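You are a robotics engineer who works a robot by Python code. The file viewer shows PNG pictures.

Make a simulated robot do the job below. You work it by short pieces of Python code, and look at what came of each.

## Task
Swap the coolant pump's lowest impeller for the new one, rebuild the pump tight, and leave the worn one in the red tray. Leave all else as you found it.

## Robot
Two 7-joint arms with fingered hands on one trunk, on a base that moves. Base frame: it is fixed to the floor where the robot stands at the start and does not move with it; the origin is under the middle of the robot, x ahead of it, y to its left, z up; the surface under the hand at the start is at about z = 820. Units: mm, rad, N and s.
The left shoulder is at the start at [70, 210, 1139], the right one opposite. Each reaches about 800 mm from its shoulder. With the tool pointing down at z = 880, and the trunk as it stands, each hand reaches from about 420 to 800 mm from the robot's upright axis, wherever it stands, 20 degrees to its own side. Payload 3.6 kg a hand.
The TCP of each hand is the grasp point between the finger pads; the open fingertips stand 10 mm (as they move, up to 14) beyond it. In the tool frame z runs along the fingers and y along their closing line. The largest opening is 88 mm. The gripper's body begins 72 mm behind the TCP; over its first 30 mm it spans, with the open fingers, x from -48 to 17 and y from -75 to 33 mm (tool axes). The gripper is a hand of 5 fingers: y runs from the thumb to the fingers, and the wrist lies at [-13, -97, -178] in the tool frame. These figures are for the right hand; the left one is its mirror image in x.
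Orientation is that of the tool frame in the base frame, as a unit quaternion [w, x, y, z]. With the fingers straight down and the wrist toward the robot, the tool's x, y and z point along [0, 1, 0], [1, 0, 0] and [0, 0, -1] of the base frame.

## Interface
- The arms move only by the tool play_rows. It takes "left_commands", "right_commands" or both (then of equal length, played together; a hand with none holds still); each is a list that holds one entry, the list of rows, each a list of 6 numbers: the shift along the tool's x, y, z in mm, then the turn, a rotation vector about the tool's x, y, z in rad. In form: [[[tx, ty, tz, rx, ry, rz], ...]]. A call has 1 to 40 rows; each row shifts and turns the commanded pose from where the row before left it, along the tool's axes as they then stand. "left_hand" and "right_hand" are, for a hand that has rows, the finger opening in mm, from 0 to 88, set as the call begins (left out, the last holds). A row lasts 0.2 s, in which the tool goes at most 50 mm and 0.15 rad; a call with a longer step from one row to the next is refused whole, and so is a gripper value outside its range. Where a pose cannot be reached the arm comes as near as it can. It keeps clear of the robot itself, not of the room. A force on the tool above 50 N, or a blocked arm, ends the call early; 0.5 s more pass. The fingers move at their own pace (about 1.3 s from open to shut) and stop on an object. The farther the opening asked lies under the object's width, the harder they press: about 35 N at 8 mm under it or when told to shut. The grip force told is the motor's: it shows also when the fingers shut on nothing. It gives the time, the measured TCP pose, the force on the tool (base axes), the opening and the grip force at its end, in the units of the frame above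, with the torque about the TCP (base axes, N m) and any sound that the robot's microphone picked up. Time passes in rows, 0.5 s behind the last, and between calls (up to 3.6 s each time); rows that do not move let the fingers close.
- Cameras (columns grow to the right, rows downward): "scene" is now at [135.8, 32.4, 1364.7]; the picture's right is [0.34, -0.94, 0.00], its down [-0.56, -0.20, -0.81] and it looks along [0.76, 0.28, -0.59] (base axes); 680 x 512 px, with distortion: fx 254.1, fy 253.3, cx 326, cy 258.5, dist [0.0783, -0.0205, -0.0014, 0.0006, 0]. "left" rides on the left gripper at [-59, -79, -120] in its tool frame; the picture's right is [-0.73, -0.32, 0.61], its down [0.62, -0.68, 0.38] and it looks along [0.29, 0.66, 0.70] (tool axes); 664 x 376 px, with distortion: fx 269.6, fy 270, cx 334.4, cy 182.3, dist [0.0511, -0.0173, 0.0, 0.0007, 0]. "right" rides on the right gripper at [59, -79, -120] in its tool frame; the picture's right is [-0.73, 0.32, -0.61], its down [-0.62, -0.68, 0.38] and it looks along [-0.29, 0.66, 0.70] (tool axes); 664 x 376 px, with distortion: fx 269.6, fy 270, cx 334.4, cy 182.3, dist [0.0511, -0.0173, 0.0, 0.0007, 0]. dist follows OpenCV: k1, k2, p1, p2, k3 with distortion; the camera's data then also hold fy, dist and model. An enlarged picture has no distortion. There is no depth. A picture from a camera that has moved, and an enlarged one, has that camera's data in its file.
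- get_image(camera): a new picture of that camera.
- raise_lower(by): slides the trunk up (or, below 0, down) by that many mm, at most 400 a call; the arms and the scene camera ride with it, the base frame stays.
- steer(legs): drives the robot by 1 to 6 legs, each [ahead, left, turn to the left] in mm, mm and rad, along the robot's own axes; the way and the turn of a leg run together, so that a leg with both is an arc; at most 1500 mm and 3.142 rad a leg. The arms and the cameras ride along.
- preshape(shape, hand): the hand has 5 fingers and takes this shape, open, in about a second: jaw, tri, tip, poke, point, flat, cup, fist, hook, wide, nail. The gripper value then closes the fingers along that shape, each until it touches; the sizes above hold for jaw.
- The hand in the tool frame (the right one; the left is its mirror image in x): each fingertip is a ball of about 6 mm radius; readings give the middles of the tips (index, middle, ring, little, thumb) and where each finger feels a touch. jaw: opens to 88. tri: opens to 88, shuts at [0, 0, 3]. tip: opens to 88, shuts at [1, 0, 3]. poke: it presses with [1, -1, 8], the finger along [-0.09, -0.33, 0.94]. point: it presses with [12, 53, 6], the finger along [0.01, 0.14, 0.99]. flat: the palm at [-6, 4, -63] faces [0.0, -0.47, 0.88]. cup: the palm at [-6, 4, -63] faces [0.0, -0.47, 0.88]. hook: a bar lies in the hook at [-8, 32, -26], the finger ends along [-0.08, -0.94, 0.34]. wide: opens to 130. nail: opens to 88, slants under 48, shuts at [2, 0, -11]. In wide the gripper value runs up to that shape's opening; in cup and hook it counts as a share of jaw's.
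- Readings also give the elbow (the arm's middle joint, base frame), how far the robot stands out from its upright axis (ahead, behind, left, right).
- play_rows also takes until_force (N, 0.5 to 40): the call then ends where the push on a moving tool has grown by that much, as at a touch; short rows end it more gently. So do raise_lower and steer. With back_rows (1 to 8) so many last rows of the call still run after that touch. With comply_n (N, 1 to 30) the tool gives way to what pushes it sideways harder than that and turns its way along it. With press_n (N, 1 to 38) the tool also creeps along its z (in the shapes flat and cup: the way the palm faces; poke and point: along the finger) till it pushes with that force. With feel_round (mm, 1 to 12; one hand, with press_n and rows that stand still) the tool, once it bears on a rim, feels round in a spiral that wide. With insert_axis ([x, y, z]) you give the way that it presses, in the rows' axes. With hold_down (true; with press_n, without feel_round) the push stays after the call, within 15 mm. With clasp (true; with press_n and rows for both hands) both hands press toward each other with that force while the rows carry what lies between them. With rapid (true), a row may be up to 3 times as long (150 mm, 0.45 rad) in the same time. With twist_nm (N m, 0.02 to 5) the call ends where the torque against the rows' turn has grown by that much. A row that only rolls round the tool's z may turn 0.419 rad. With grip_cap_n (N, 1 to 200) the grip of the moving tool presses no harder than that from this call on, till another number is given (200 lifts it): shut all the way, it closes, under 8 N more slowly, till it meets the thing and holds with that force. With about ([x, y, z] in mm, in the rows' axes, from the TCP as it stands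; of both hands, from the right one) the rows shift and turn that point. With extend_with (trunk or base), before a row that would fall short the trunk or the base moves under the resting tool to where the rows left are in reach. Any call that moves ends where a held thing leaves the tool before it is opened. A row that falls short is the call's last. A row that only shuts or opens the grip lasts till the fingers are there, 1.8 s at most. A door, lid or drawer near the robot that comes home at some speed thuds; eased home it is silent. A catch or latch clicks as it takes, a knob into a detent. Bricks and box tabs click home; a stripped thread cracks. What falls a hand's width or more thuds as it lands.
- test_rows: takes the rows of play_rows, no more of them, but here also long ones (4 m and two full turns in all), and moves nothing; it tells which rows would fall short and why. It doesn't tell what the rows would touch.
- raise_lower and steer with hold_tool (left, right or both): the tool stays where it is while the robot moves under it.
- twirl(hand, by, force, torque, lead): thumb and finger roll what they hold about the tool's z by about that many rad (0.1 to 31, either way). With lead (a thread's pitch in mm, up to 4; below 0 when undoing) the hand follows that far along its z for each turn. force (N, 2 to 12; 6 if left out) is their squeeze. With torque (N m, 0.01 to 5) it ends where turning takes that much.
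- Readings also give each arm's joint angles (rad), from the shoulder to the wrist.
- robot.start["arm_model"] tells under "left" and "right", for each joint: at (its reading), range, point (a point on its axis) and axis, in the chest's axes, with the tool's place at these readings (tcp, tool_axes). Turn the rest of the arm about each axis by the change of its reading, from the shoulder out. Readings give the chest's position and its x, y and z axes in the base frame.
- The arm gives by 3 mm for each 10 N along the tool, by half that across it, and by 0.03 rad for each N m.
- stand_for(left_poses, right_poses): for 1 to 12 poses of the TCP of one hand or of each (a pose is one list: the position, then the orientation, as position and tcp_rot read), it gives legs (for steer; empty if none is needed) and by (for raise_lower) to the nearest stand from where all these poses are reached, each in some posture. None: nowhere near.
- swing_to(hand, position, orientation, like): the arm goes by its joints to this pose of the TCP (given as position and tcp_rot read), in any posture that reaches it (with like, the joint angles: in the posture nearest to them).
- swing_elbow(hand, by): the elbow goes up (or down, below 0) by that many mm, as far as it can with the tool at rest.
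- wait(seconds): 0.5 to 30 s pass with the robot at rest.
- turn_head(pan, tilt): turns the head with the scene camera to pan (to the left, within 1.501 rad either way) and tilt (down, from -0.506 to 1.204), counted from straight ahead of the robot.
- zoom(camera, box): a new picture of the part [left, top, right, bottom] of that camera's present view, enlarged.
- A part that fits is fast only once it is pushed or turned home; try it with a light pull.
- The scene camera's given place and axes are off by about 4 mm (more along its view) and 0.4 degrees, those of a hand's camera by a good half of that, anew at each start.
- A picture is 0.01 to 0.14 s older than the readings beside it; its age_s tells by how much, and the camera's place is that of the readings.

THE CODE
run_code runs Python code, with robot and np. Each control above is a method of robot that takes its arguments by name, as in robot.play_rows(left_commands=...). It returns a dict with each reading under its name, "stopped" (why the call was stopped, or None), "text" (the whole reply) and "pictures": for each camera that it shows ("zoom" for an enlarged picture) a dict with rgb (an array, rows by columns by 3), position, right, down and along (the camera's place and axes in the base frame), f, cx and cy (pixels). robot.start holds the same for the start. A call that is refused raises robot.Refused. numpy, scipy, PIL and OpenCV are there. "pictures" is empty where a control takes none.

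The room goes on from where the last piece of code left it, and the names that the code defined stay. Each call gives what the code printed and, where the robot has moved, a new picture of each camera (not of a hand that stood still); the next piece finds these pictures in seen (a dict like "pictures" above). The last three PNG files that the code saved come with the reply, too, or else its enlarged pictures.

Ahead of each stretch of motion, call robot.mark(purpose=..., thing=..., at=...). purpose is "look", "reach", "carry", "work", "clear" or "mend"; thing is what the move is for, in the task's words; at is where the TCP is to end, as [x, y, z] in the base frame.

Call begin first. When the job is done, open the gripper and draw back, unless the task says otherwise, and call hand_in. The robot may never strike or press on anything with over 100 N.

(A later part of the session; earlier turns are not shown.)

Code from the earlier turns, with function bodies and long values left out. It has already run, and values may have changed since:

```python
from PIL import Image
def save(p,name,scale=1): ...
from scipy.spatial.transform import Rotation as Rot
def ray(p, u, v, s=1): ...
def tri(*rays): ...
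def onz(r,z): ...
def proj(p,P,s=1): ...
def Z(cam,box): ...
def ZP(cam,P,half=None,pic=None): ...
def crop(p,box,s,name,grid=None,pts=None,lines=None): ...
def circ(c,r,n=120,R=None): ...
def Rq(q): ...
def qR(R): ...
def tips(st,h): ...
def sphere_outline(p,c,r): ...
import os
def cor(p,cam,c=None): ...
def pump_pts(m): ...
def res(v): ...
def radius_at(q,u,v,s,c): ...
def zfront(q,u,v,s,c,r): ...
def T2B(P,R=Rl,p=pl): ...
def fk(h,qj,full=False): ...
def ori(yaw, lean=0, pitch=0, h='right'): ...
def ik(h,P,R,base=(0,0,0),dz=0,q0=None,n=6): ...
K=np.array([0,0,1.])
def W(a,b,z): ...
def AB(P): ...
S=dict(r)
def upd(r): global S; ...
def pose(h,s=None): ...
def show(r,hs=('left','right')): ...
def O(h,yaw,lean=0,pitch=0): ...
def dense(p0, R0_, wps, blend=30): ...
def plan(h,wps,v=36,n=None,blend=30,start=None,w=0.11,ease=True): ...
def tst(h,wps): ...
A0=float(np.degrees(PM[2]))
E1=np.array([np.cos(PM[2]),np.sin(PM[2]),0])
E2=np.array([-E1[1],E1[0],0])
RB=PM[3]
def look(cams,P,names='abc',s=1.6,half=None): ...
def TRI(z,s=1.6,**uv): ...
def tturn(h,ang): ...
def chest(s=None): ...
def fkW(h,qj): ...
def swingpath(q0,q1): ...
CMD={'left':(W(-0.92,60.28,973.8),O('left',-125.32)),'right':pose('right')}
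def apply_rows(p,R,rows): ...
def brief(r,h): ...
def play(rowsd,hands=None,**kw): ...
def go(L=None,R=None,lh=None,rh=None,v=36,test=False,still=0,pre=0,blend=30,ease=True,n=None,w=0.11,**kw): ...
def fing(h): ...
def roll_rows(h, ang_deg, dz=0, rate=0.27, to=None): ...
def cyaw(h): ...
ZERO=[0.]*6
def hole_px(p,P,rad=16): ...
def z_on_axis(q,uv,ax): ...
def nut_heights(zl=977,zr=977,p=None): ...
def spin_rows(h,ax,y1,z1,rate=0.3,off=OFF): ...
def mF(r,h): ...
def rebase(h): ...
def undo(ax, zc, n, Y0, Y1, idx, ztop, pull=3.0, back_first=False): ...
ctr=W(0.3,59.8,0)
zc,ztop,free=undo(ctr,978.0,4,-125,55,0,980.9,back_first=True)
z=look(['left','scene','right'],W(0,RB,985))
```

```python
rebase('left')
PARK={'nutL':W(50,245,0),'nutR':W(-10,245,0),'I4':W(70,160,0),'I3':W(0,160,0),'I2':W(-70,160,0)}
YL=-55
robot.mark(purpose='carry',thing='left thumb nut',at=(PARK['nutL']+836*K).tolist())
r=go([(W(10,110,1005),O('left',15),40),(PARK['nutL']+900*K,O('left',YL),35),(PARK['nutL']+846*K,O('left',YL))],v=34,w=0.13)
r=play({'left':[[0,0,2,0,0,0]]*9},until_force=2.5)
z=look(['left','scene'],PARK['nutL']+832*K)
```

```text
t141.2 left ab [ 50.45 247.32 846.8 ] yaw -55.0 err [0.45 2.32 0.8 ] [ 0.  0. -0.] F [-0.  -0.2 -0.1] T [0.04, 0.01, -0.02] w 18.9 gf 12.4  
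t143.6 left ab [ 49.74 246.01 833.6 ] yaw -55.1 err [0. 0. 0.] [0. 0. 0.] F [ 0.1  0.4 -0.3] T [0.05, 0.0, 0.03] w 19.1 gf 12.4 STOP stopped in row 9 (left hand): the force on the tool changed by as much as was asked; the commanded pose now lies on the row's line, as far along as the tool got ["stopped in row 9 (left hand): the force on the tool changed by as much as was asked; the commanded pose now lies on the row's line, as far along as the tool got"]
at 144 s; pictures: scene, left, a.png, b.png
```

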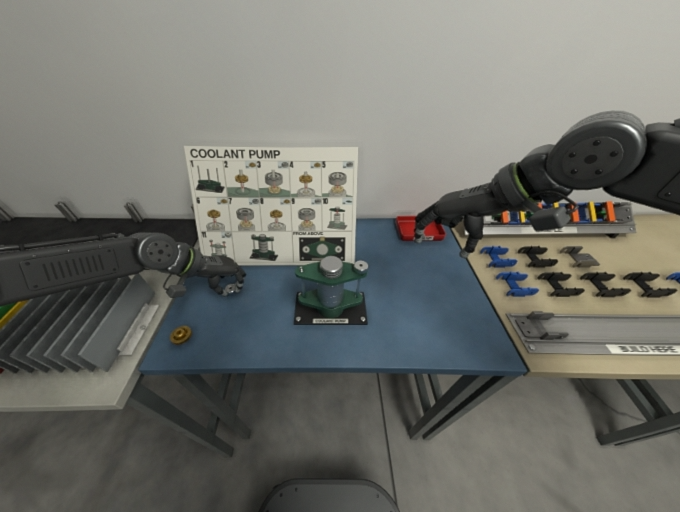

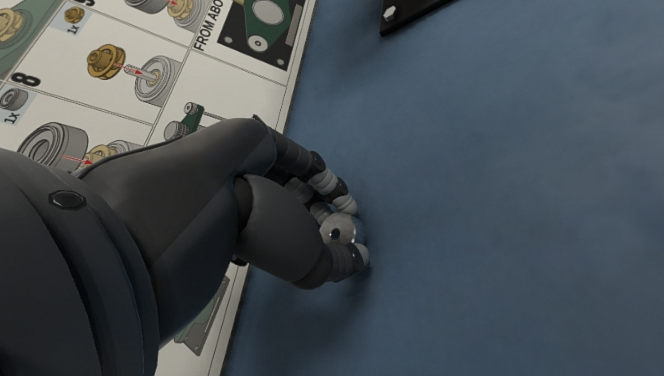

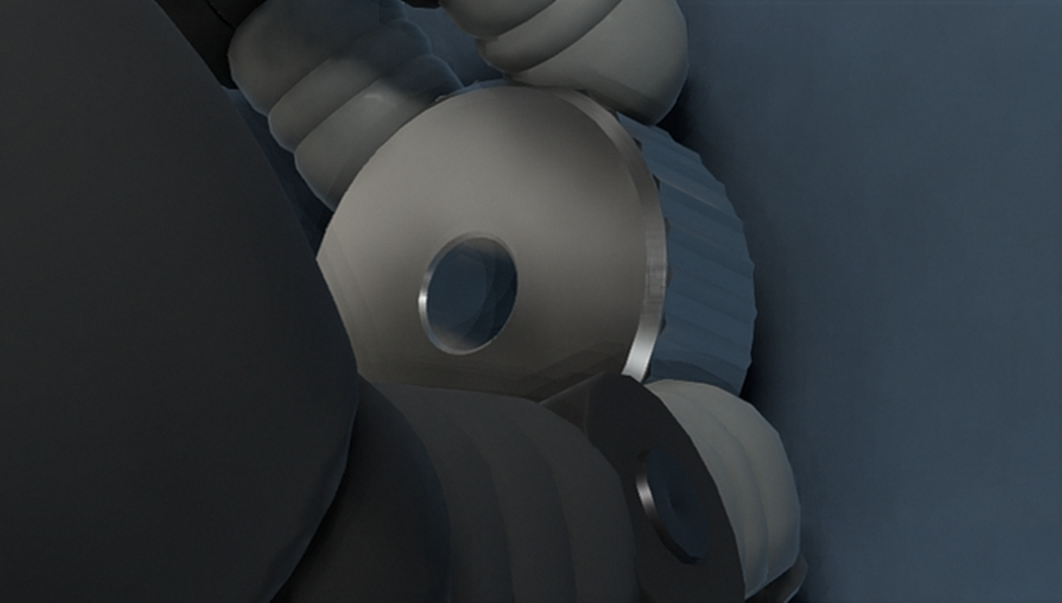

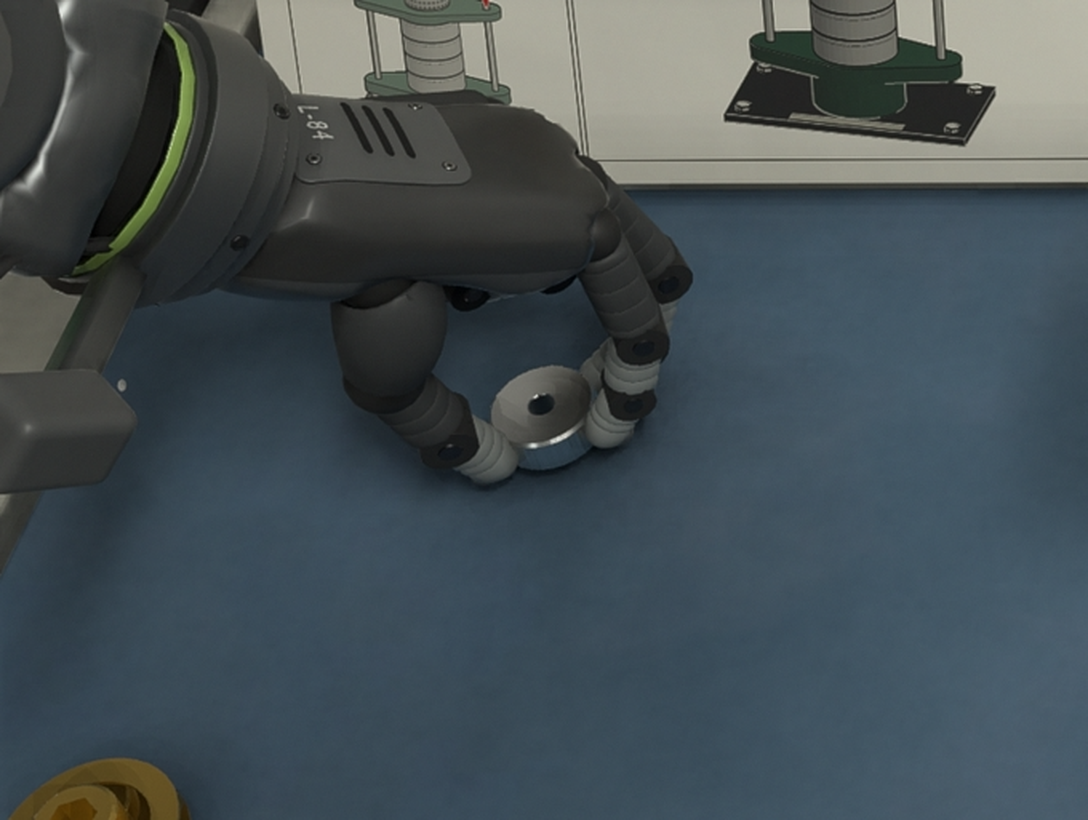

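```python
rebase('right');CMD['right']=(CMD['right'][0],O('right',55))
p0=CMD['left'][0].copy()
robot.mark(purpose='clear',thing='left thumb nut',at=W(-10,190,1030).tolist())
r=play({'left':[ZERO]},{'left':34})
NR=W(0.0,-59.6,0)
robot.mark(purpose='reach',thing='right thumb nut',at=(NR+974*K).tolist())
Lw=[(p0+50*K,O('left',YL),25),(W(-10,190,1030),O('left',YL))]
Rw=[(NR+1020*K,O('right',-45),20),(NR+992*K,O('right',-55))]
go(Lw,Rw,test=True,w=0.13)
r=go(Lw,Rw,rh=35,w=0.13,still=1)
print(S['left_joint angles'],S['right_joint angles'])
```

```text
t145.2 left ab [ 49.68 246.22 833.4 ] yaw -55.1 err [-0.07  0.21 -0.2 ] [0. 0. 0.] F [ 0.2 -0.   0.1] T [-0.02, -0.04, 0.01] w 32.2 gf 0.1  
17 every row is in reach
left 
t150.2 left ab [ -10.48  190.58 1030.4 ] yaw -54.7 err [-0.48  0.58  0.4 ] [0.  0.  0.3] F [0.3 0.6 0.2] T [-0.02, 0.01, 0.0] w 32.5 gf 0.0  
t150.2 right ab [  1.49 -59.62 990.9 ] yaw -55.0 err [ 1.49 -0.02 -1.1 ] [ 0.1 -0.3 -0. ] F [ 0.4  0.1 -0.3] T [0.03, -0.02, 0.01] w 34.8 gf 0.1  
[2.122, 1.126, -1.983, 2.04, 1.881, -0.908, -0.11] [2.325, 0.08, -2.288, 1.848, 1.773, -1.353, 2.412]
at 150 s; pictures: scene, right, left
```

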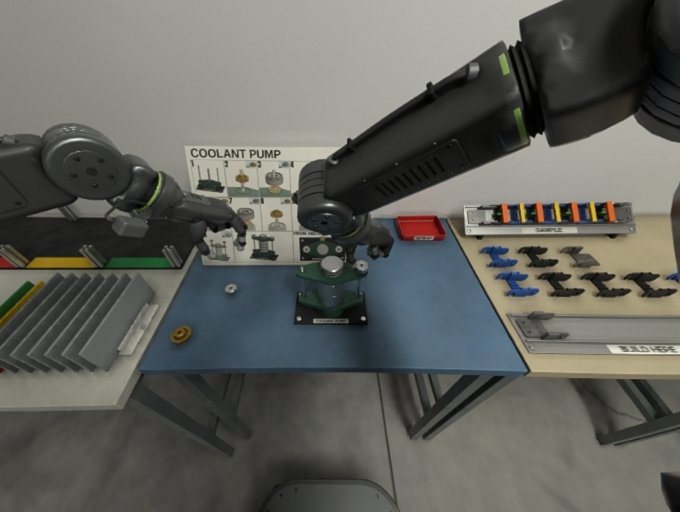

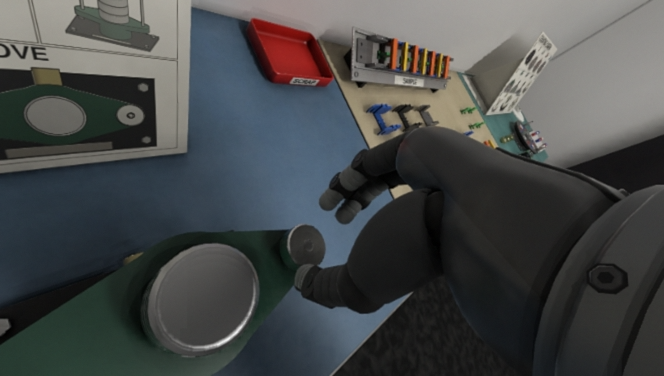

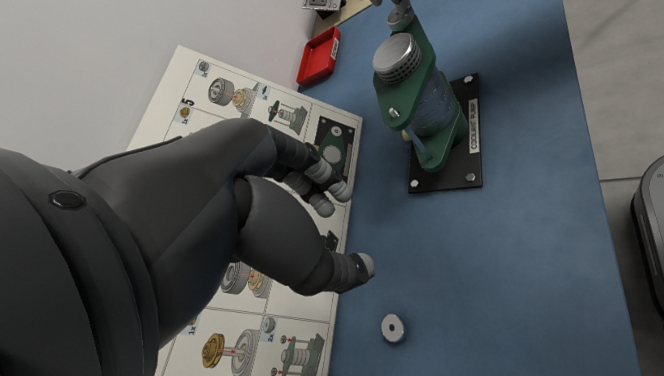

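```python
r=go(R=[(NR+974.5*K-0.8*E1,O('right',-55))],v=10)
def brief(r,h):
    p,R=pose(h,r);cp,cR=CMD[h]
    yv=R[:,1];ex=[l for l in r['text'].split('\n') if not l.startswith(('time','left_','right_','trunk','robot x','stands','chest','head','left joints allow','right joints allow'))]
    F=np.array(r.get(h+'_mean force',r[h+'_force']),float)
    print(f"t{r['time']} {h} ab",AB(p),'yaw',round(np.degrees(np.arctan2(yv[1],yv[0]))-A0,1),'err',np.array([(p-cp)@E1,(p-cp)@E2,(p-cp)[2]]),np.degrees(Rot.from_matrix(R@cR.T).as_rotvec()).round(1),'F',np.array([F@E1,F@E2,F[2]]).round(1),'T',r[h+'_torque'],'w',r[h+'_grip_width'],'gf',r[h+'_finger_force'],[e[:150] for e in ex] or '')
rebase('right');p,R=CMD['right'];off=R.T@(np.array([NR[0],NR[1],p[2]])-p);print(off)
robot.mark(purpose='work',thing='right thumb nut',at=(NR+975*K).tolist())
if np.linalg.norm(off)<2:
    r=play({'right':[ZERO]*7},{'right':0},grip_cap_n=22);fing('right')
    for k in range(5):
        r=play({'right':[[0,0,0,0,0,-0.06]]})
    fing('right')
z=look(['right','scene'],NR+973*K)
```

```text
t151.4 right ab [  1.73 -60.06 974.3 ] yaw -55.0 err [ 2.53 -0.46 -0.2 ] [ 0.1 -0.3 -0. ] F [ 0.3 -0.1 -0.4] T [-0.01, -0.05, 0.01] w 34.8 gf 0.0  
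[-1.15 -1.36  0.  ]
t153.3 right ab [  1.57 -59.73 974.3 ] yaw -55.0 err [-0.15  0.33  0.  ] [ 0.1 -0.2 -0. ] F [-0.2  0.3 -0.1] T [0.01, -0.02, 0.01] w 17.8 gf 15.2 
  tips [[6.9, 15.7, 2.7], [-7.5, 15.1, 3.7], [-20.7, -6.5, -52.6], [-31.3, -4.9, -57.7], [0.1, -15.8, 2.1]] touch [[5.3, 12.8, 2.8], [-7.1, 12.2, 3.1], None, None, [0.6, -13.3, 2.0]]
t153.9 right ab [  1.56 -59.83 974.3 ] yaw -52.1 err [-0.17  0.23  0.  ] [-0.1 -0.2 -0.5] F [0.7 0.9 0.4] T [0.02, -0.03, -0.02] w 18.0 gf 15.3 
t154.6 right ab [  1.09 -60.26 973.7 ] yaw -48.4 err [-0.64 -0.21 -0.6 ] [-0.1 -0.2 -0.3] F [ 0.7 -1.4  1.3] T [-0.01, -0.03, -0.04] w 18.4 gf 15.5 
t155.2 right ab [  1.43 -60.01 973.7 ] yaw -45.2 err [-0.3   0.04 -0.6 ] [ 0.   0.  -0.6] F [-1.1 -0.1  0. ] T [0.01, 0.0, -0.03] w 18.3 gf 15.1 
t155.8 right ab [  1.63 -60.04 973.7 ] yaw -41.8 err [-0.1   0.01 -0.6 ] [ 0.2 -0.6 -0.5] F [-0.2 -1.4  0.4] T [-0.05, 0.0, 0.0] w 18.3 gf 15.2 
t156.4 right ab [  0.33 -61.26 974.6 ] yaw -38.2 err [-1.39 -1.21  0.3 ] [-0.  -0.4 -0.4] F [-0.1  1.   0.2] T [0.0, -0.01, -0.03] w 18.3 gf 15.3 
  tips [[6.9, 15.7, 2.7], [-7.0, 14.8, 3.9], [-20.6, -3.7, -54.9], [-30.9, -4.4, -58.4], [-0.5, -15.9, 2.0]] touch [[5.1, 13.3, 2.9], [-6.2, 12.1, 3.5], None, None, [-1.8, -13.0, 1.7]]
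at 156 s; pictures: scene, right, a.png, b.png
```

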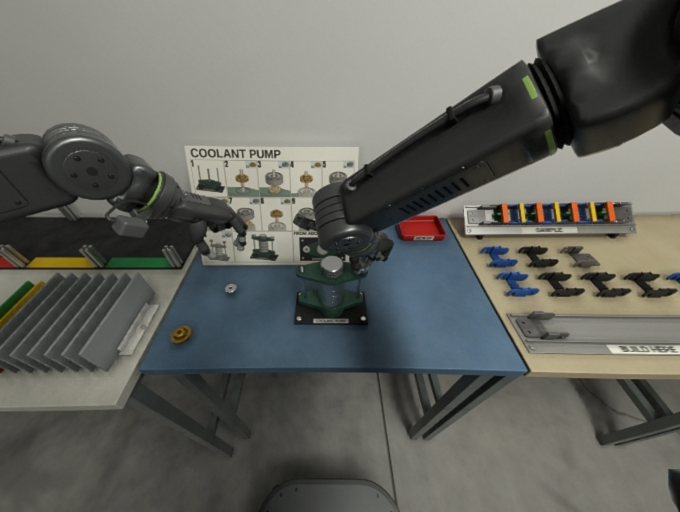

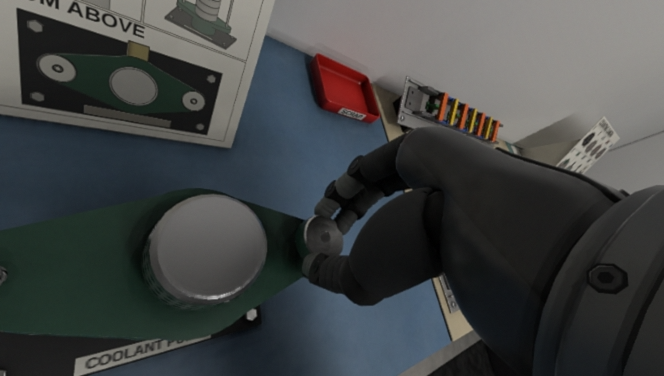

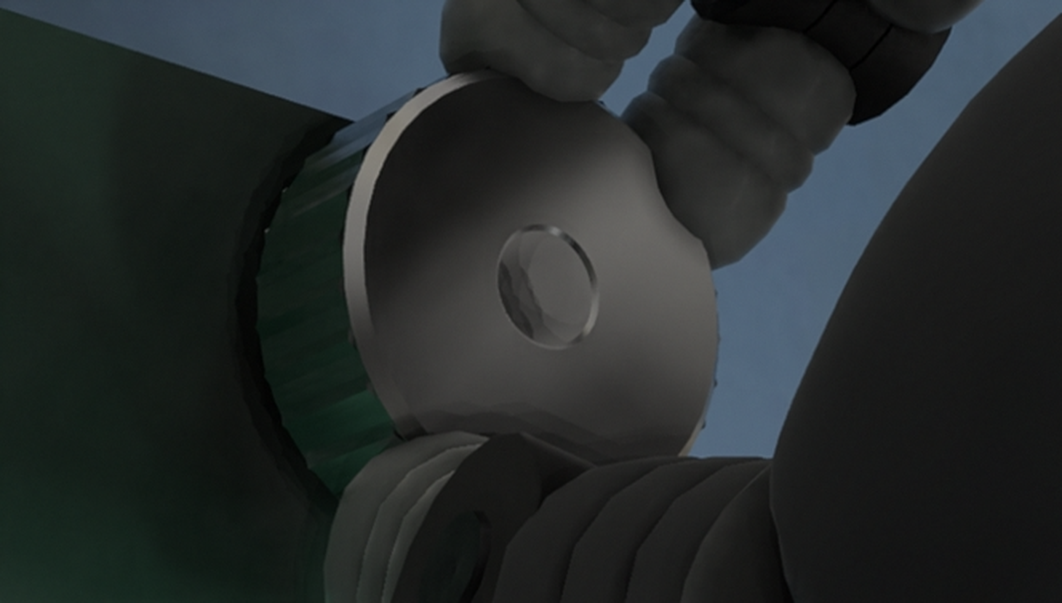

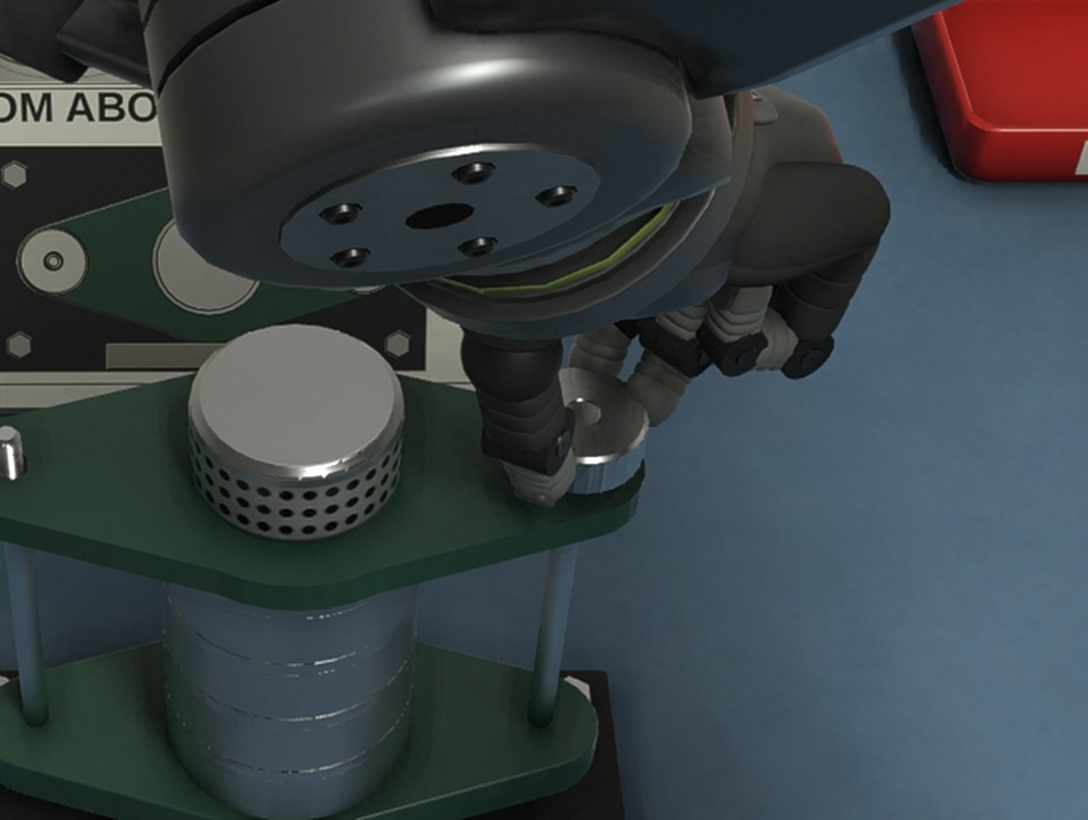

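```python
def stroke(h,ax,Y1,dz,grip=True,cap=10,still=0,**kw):
    p,R=CMD[h];off=R.T@(np.array([ax[0],ax[1],p[2]])-p)
    return play({h:([ZERO]*2 if grip else [])+spin_rows(h,ax,Y1,p[2]+dz,off=off)+[ZERO]*still},{h:0},grip_cap_n=cap,**kw)
def back(h,ax,Y0,zc,w=32):
    r=play({h:[ZERO]+spin_rows(h,ax,Y0,zc,off=np.zeros(3))},{h:w});rebase(h);return r
r=stroke('right',NR,125,0.45,grip=False)
zc=974.0;ztop=977.3
print(nut_heights(977,ztop)[0][1])
for k in range(7):
    zc+=0.5;ztop+=0.5
    back('right',NR,-55,zc);r=stroke('right',NR,125,0.5)
    nh=nut_heights(977,ztop)[0][1];print('   height',round(nh,2),'expected',ztop)
    if r['stopped'] or abs(nh-ztop)>1: break
z=look(['right','scene'],NR+978*K)
```

```text
t159.1 right ab [ -0.44 -60.34 975.3 ] yaw 124.7 err [ 1.07 -1.68  0.55] [ 0.6 -0.6 -0.3] F [ 5.9 -0.2  2.1] T [-0.01, -0.06, -0.05] w 17.8 gf 10.1 
977.7560311564578
t163.9 right ab [ -1.69 -59.24 974.9 ] yaw -55.3 err [-1.69  0.36  0.4 ] [ 0.4 -0.3 -0.3] F [-0.2 -0.9  0.4] T [-0.01, 0.03, 0.0] w 30.4 gf 0.0 
t167.7 right ab [  3.79 -60.46 975.8 ] yaw 124.7 err [ 2.1  -0.51  0.4 ] [ 0.5 -0.3 -0.3] F [2.7 3.  0.9] T [-0.01, -0.03, -0.01] w 21.0 gf 9.8 
   height 977.36 expected 977.8
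t172.5 right ab [  0.01 -60.   974.9 ] yaw -55.1 err [ 0.01 -0.4  -0.1 ] [ 0.  -0.1 -0.1] F [0.1 0.5 0. ] T [0.0, -0.02, -0.02] w 32.5 gf 0.0 
t176.5 right ab [  2.4  -60.26 975.3 ] yaw 124.8 err [ 2.42 -1.06 -0.1 ] [ 0.9 -0.  -0.2] F [ 5.5 -0.7  1. ] T [-0.03, -0.01, -0.01] w 21.0 gf 9.9 
   height 978.54 expected 978.3
t181.3 right ab [  0.36 -59.75 973.6 ] yaw -55.4 err [ 0.36 -0.15 -1.9 ] [ 0.1 -0.3 -0.4] F [ 0.  -0.4  0.7] T [-0.02, 0.01, 0.01] w 32.2 gf 0.0 
t185.3 right ab [  1.25 -59.88 974.7 ] yaw 124.7 err [ 1.6  -0.43  0.6 ] [ 0.7  0.  -0.3] F [ 3.6 -2.1 -0.6] T [0.0, -0.03, -0.02] w 21.6 gf 10.1 
   height 978.29 expected 978.8
t189.5 right ab [ -1.18 -58.51 977.5 ] yaw -55.2 err [-1.18  1.09  1.5 ] [ 0.1 -0.2 -0.2] F [ 0.3 -0.3  0.7] T [0.0, 0.01, -0.04] w 31.7 gf 0.1 
t193.6 right ab [  2.85 -60.63 977.6 ] yaw 124.9 err [ 1.67  0.06 -0.4 ] [ 0.4 -0.2 -0.1] F [4.  1.3 0.1] T [0.04, -0.01, -0.05] w 18.5 gf 10.3 
   height 979.34 expected 979.3
t198.3 right ab [  0.5  -60.78 975.1 ] yaw -55.2 err [ 0.5  -1.18 -1.4 ] [ 0.1 -0.2 -0.2] F [-0.4 -0.6  0. ] T [0.02, 0.01, 0.0] w 30.6 gf 0.1 
t202.3 right ab [  1.31 -58.78 975.4 ] yaw 124.5 err [ 1.81 -0.36 -0.2 ] [ 0.9 -0.3 -0.6] F [ 4.5 -2.6  0.8] T [-0.03, -0.05, -0.01] w 18.4 gf 10.2 
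   height 980.08 expected 979.8
t206.8 right ab [  0.28 -58.93 975.6 ] yaw -55.0 err [ 0.28  0.67 -1.4 ] [ 0.2 -0.3 -0. ] F [-0.1 -0.6  0.3] T [0.0, 0.0, -0.02] w 30.9 gf 0.2 
t210.7 right ab [  1.68 -61.06 976.8 ] yaw 124.7 err [ 1.95 -0.79  0.7 ] [ 0.7  0.  -0.3] F [ 4.6  1.4 -0.1] T [-0.05, 0.01, -0.03] w 18.1 gf 9.7 
   height 980.51 expected 980.3
t215.1 right ab [ -0.33 -58.23 977.9 ] yaw -55.1 err [-0.33  1.37  0.4 ] [ 0.2 -0.3 -0.1] F [-0.8  0.7  0.1] T [0.0, 0.01, 0.03] w 30.9 gf 0.0 
t219.1 right ab [  1.53 -61.34 978.5 ] yaw 124.7 err [ 1.21 -0.37  0.1 ] [ 0.3 -0.1 -0.3] F [ 5.9  4.  -0.1] T [-0.03, -0.02, -0.04] w 20.1 gf 10.0 
   height 980.8 expected 980.8
at 219 s; pictures: scene, right, a.png, b.png
```

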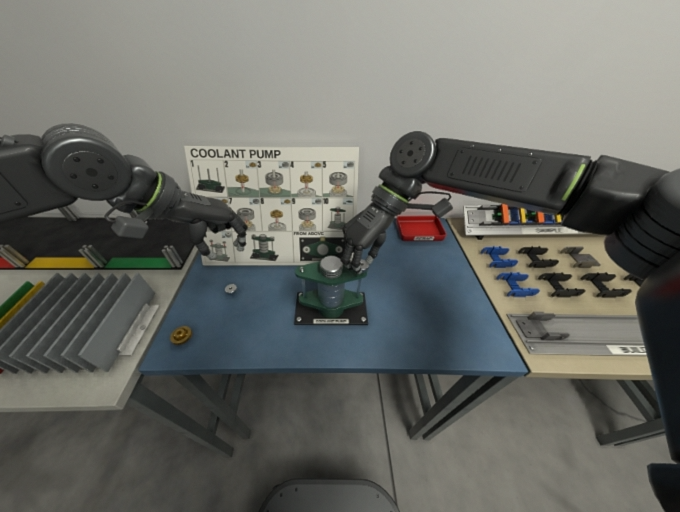

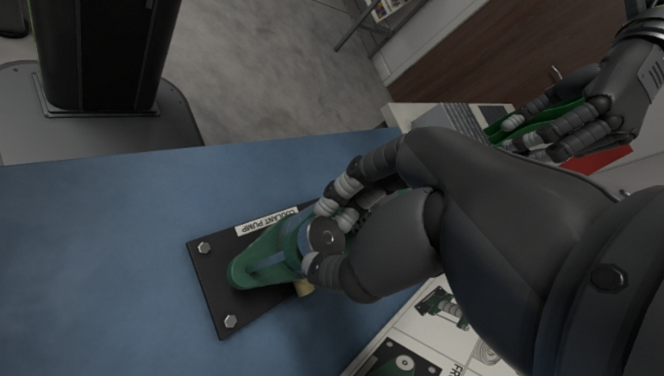

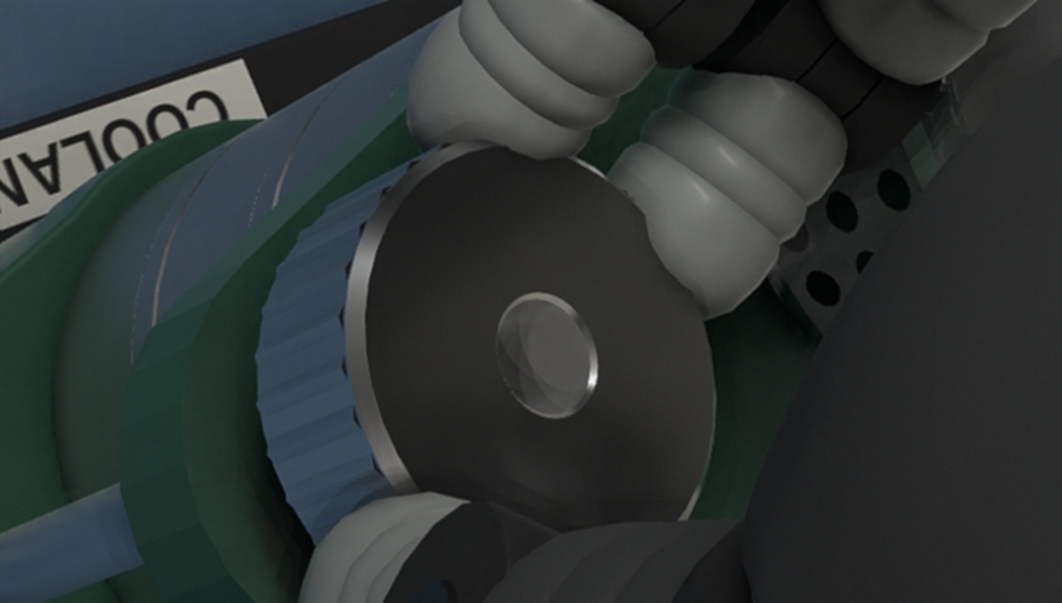

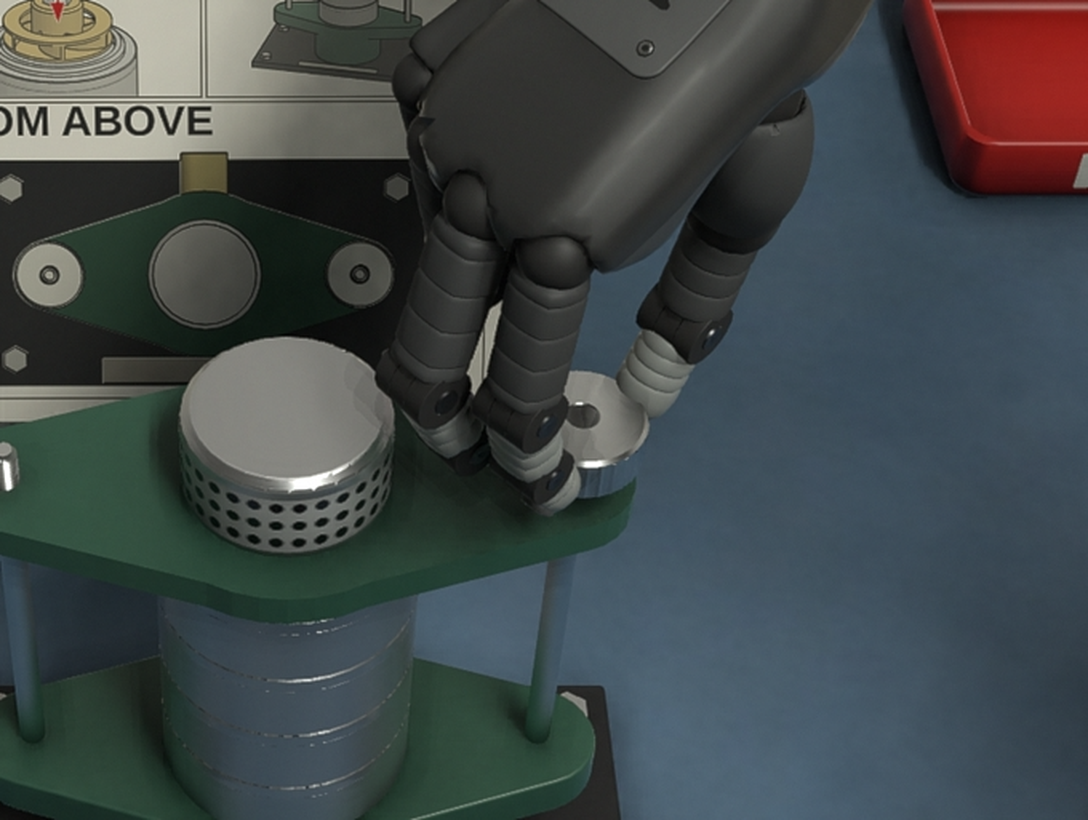

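```python
for k in range(2):
    zc+=0.5;ztop+=0.5
    back('right',NR,-55,zc);r=stroke('right',NR-1.0*E1,125,0.5 if k==0 else 2.0)
    nh=nut_heights(977,ztop)[0][1];print('   height',round(nh,2),'expected',ztop)
robot.mark(purpose='carry',thing='right thumb nut',at=(pose('right')[0]+16*K).tolist())
r=play({'right':[[0,0,-2,0,0,0]]*2+[[0,0,-4,0,0,0]]*3},until_force=5);fing('right')
z=look(['right','scene'],NR+985*K)
```

```text
t223.9 right ab [  0.49 -60.88 977.9 ] yaw -55.3 err [ 0.49 -1.28 -0.1 ] [ 0.2  0.1 -0.3] F [-0.5  0.4  0.6] T [0.0, 0.01, -0.01] w 31.0 gf 0.0 
t228.2 right ab [ -1.72 -59.44 978.5 ] yaw 124.7 err [ 0.77 -1.12  0.1 ] [ 0.6 -0.6 -0.3] F [ 3.3 -1.5  1.8] T [-0.02, -0.02, 0.03] w 19.2 gf 9.9 
   height 979.93 expected 981.3
t233.1 right ab [ -0.56 -61.13 979.1 ] yaw -55.1 err [-0.56 -1.53  0.6 ] [ 0.5 -0.3 -0.1] F [ 0.1 -0.4 -0.2] T [0.0, -0.01, -0.03] w 31.1 gf 0.1 
t237.0 right ab [  0.84 -59.22 979.8 ] yaw 124.5 err [ 2.28 -1.15 -1.3 ] [ 0.5  0.2 -0.6] F [ 4.3 -3.4 -0.1] T [-0.03, -0.03, -0.03] w 18.0 gf 10.0 
   height 981.77 expected 981.8
t238.6 right ab [ -1.29 -56.57 996.6 ] yaw 124.5 err [ 0.15  1.5  -0.5 ] [ 0.1  0.  -0.5] F [-0.6  0.5 -0.7] T [0.02, 0.03, -0.02] w 19.4 gf 10.0 
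  tips [[8.2, 15.3, 3.4], [-8.0, 13.5, 2.8], [-21.8, -2.8, -55.5], [-31.0, -4.3, -59.5], [0.0, -16.8, 2.0]] touch [[5.9, 11.9, 3.2], [-5.5, 11.3, 2.8], None, None, [1.6, -12.7, 1.7]]
at 239 s; pictures: scene, right, a.png, b.png
```

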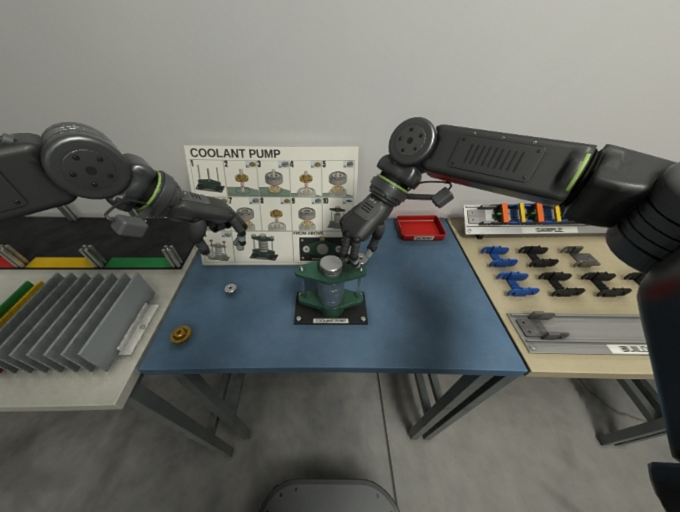

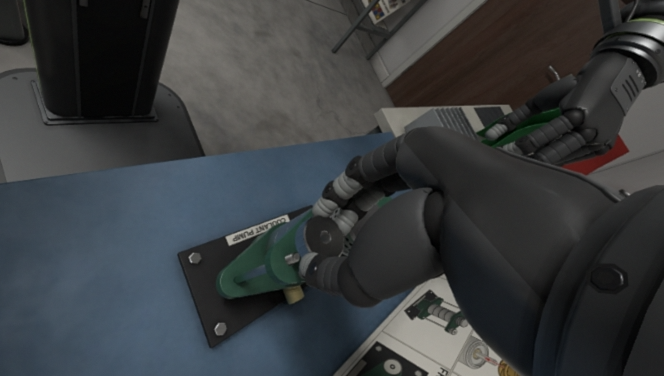

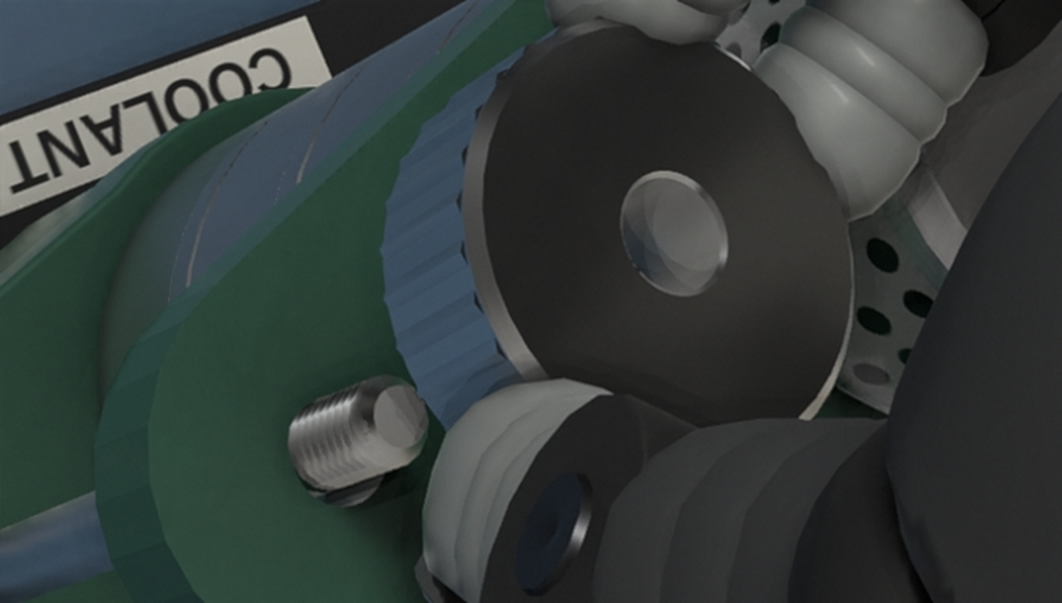

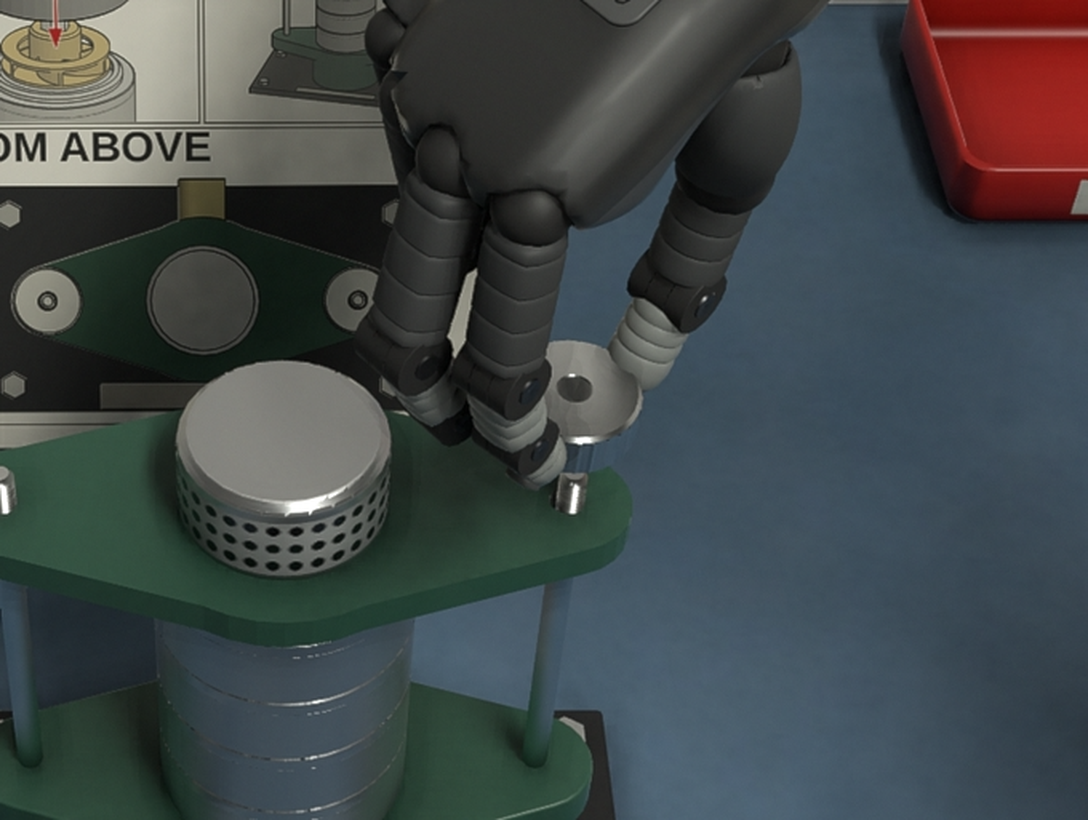

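```python
rebase('right')
PARK.update({'nutR':W(0,-345,0),'plate':W(150,-205,0),'R4':W(52,-272,0),'R3':W(-48,-272,0),'R2':W(52,-172,0),'R1':W(-55,-172,0)})
YR=55
robot.mark(purpose='carry',thing='right thumb nut',at=(PARK['nutR']+834*K).tolist())
Rw=[(W(0,-130,1005),O('right',100),50),(PARK['nutR']+895*K,O('right',40),35),(PARK['nutR']+843*K,O('right',40))]
go(R=Rw,test=True)
r=go(R=Rw,v=36,w=0.13)
r=play({'right':[[0,0,2,0,0,0]]*8},until_force=2.5)
z=look(['right','scene'],PARK['nutR']+832*K)
```

```text
17 every row is in reach
right 
t242.8 right ab [  -0.89 -343.67  841.8 ] yaw 39.7 err [-0.89  1.33 -1.2 ] [ 0.1 -0.1 -0.3] F [-0.3 -0.5 -0.5] T [0.0, 0.01, -0.02] w 18.9 gf 9.9 
t244.4 right ab [  -1.51 -343.07  834.8 ] yaw 39.7 err [0. 0. 0.] [0. 0. 0.] F [0.9 0.2 1.2] T [0.01, -0.03, 0.01] w 19.6 gf 10.7 ["stopped in row 6 (right hand): the force on the tool changed by as much as was asked; the commanded pose now lies on the row's line, as far along as t"]
at 244 s; pictures: scene, right, a.png, b.png
```

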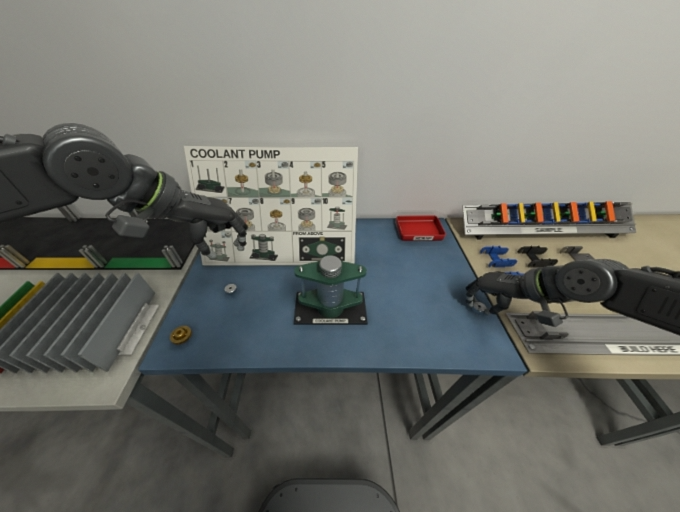

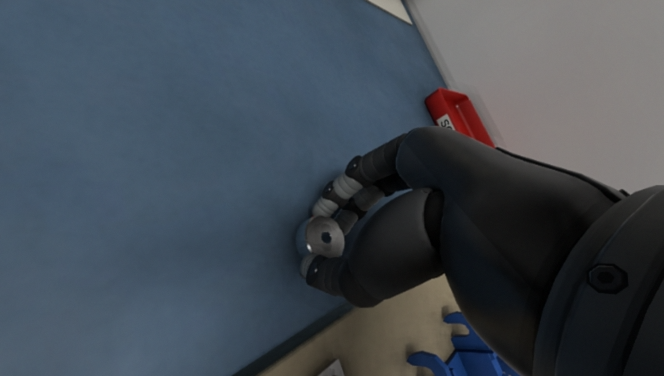

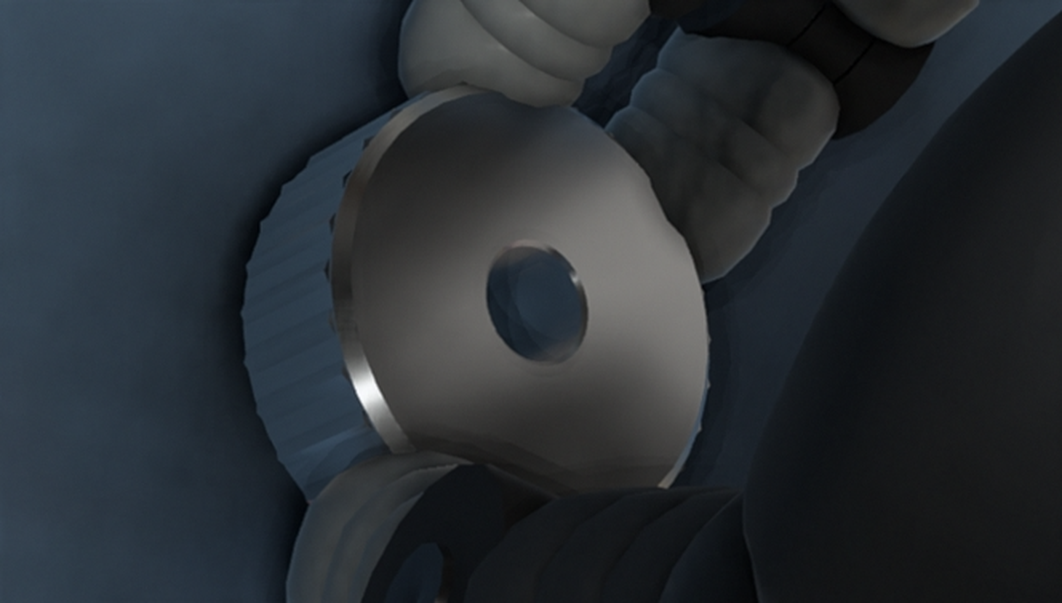

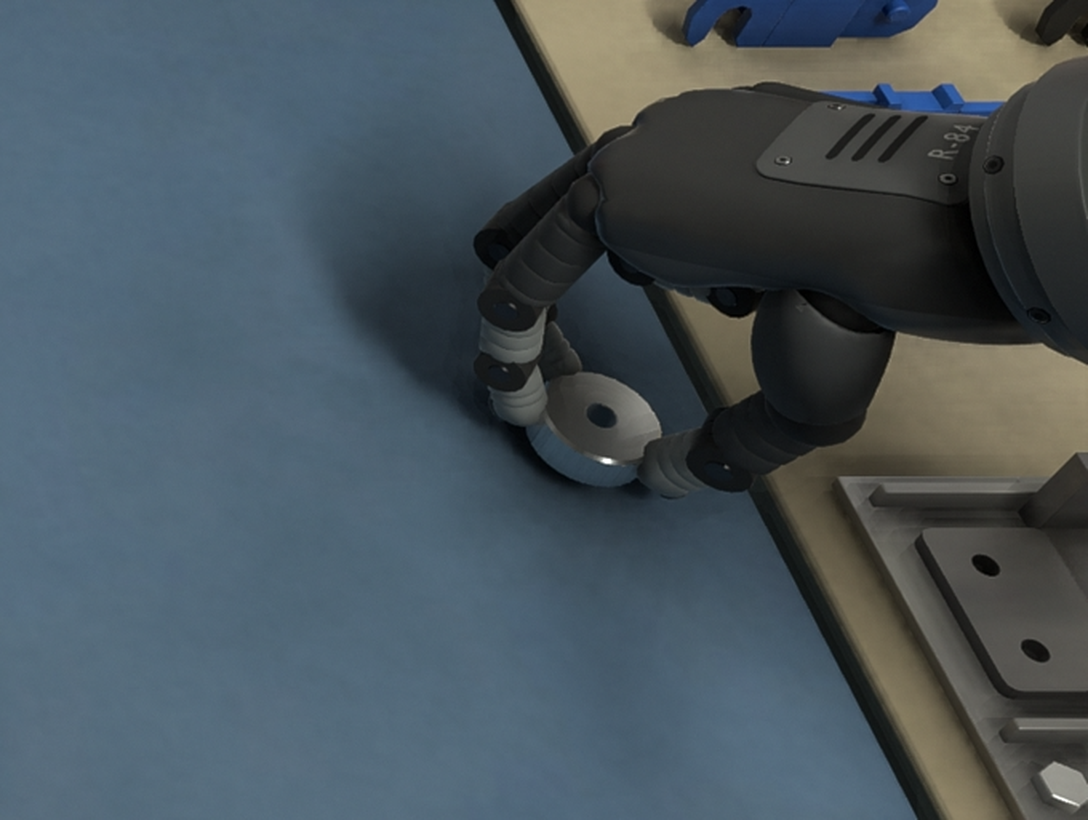

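```python
robot.mark(purpose='clear',thing='right thumb nut',at=(CMD['right'][0]+40*K).tolist())
r=play({'right':[ZERO]},{'right':36});rebase('right');CMD['right']=(CMD['right'][0],CMD['right'][1])
p0=CMD['right'][0].copy()
robot.mark(purpose='reach',thing='pump top plate',at=W(0,0,975).tolist())
r=go(R=[(p0+70*K,O('right',42),45),(W(0,-70,1025),O('right',YR),45),(W(0,0,1020),O('right',YR),18),(W(0,0,994),O('right',YR))],rh=58,still=1)
z=look(['right','scene'],W(0,0,975),half=70)
```

```text
t246.0 right ab [  -1.54 -343.27  834.7 ] yaw 39.7 err [-0.03 -0.2  -0.1 ] [0. 0. 0.] F [-0.1 -0.1  0.5] T [0.0, -0.01, -0.03] w 35.3 gf 0.0 
t250.4 right ab [  0.24  -1.5  995.6 ] yaw 55.0 err [ 0.24 -1.5   1.6 ] [0.1 0.1 0. ] F [ 0.4 -0.7 -0.5] T [0.0, -0.01, 0.02] w 57.2 gf 0.1
at 250 s; pictures: scene, right, a.png, b.png
```

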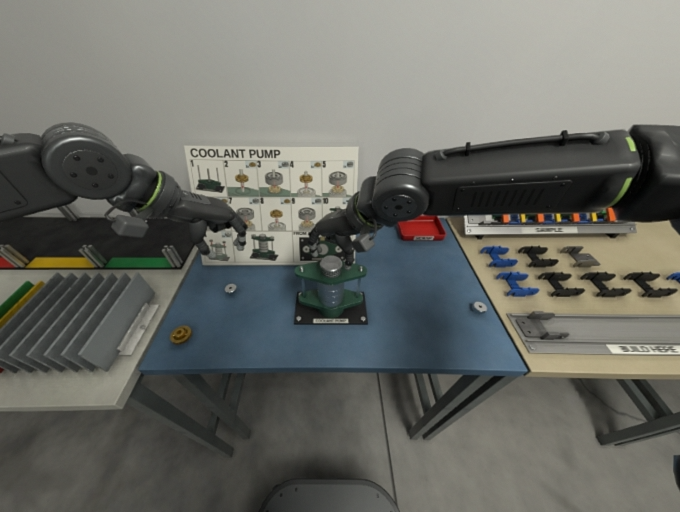

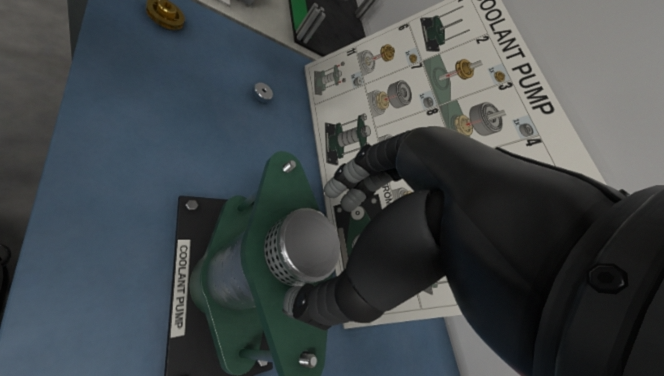

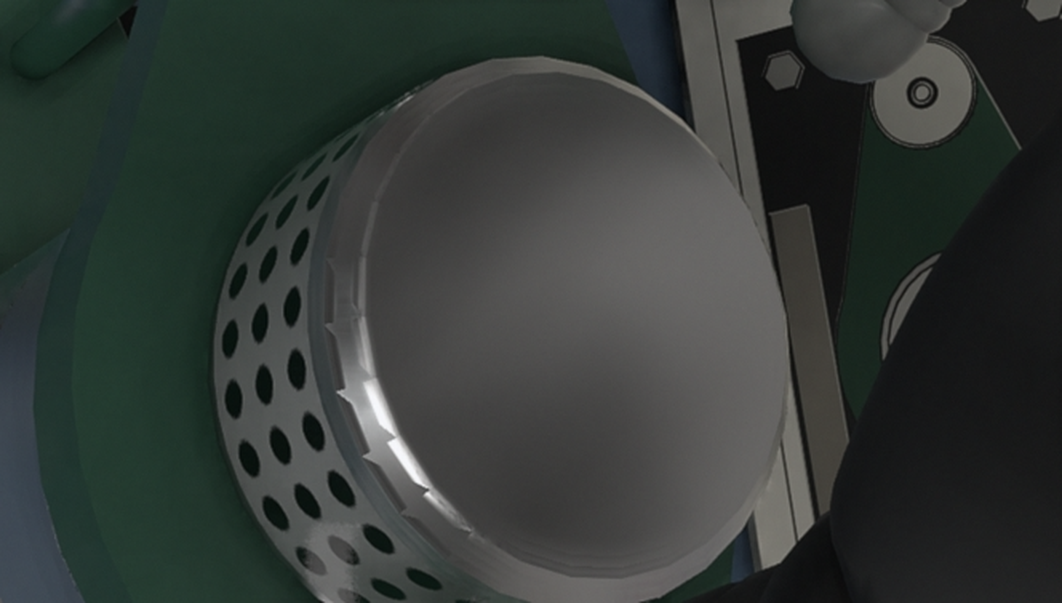

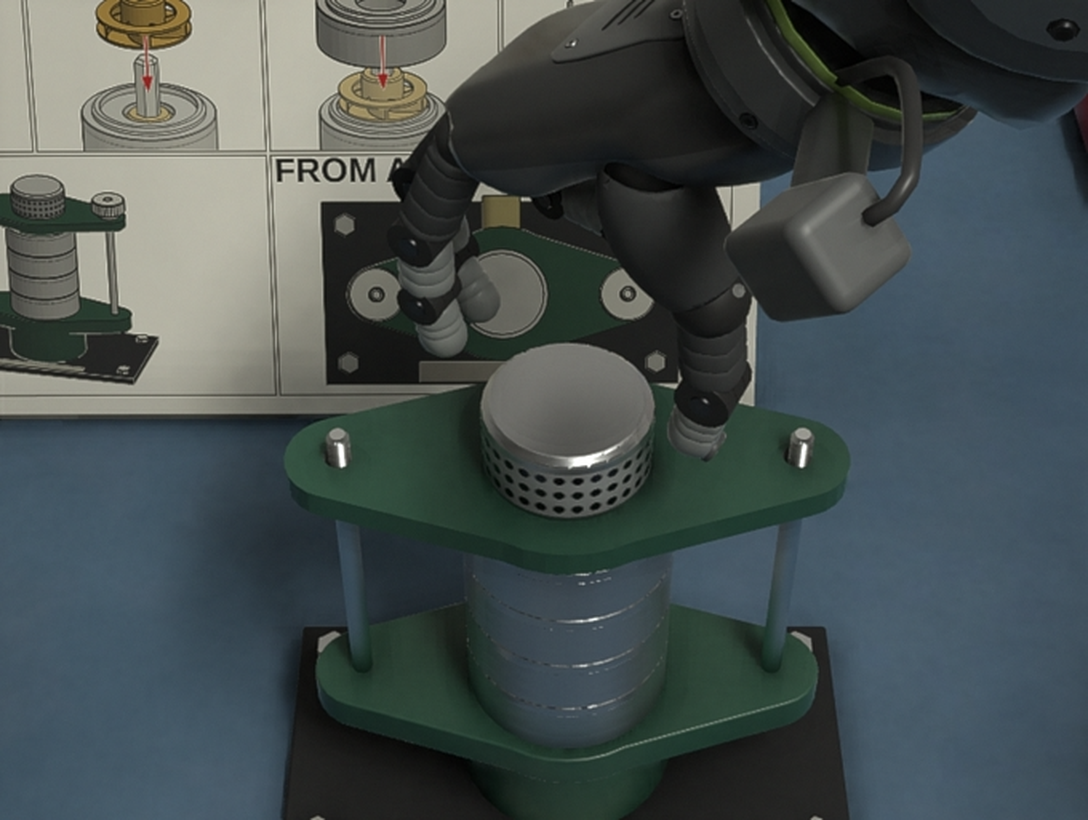

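```python
def montage(items,name,size=450,cols=3):
    # items: (pic, centre 3D or px, halfwidth px, pts, lines)
    ims=[];infos=[]
    for it in items:
        p,P,w=it[:3];u,v=proj(p,P)[0];box=(int(u-w),int(v-w),int(u+w),int(v+w))
        im=crop(p,box,size/(2*w),'_t.png',pts=it[3] if len(it)>3 else None,lines=it[4] if len(it)>4 else None);ims.append(im);infos.append((p,box,size/(2*w)))
    os.remove('_t.png')
    M=Image.new('RGB',(size*min(cols,len(ims)),size*((len(ims)+cols-1)//cols)))
    for k,im in enumerate(ims): M.paste(im,((k%cols)*size,(k//cols)*size))
    M.save(name);return dict(infos=infos,size=size,cols=cols)
def mpx(m,x,y):
    k=int(y//m['size'])*m['cols']+int(x//m['size']);p,box,s=m['infos'][k]
    return p,((x%m['size']+0.5)/s-0.5+box[0],(y%m['size']+0.5)/s-0.5+box[1])
def mray(m,x,y):
    p,uv=mpx(m,x,y);return ray(p,*uv)
items=[];raw=[]
for b in (59.7,-59.6):
    for cam in ('scene','right','left'):
        P_=W(0,b,972);p=ZP(cam,P_);raw.append(p);q=cor(p,cam)
        w=int(9*p['f']/np.dot(P_-q['position'],q['along']))
        items.append((q,P_,w,None,[(circ(P_,2.2,40),'red')]))
m=montage(items,'a.png');mraw=raw
```

```text
at 250 s; pictures: a.png
```

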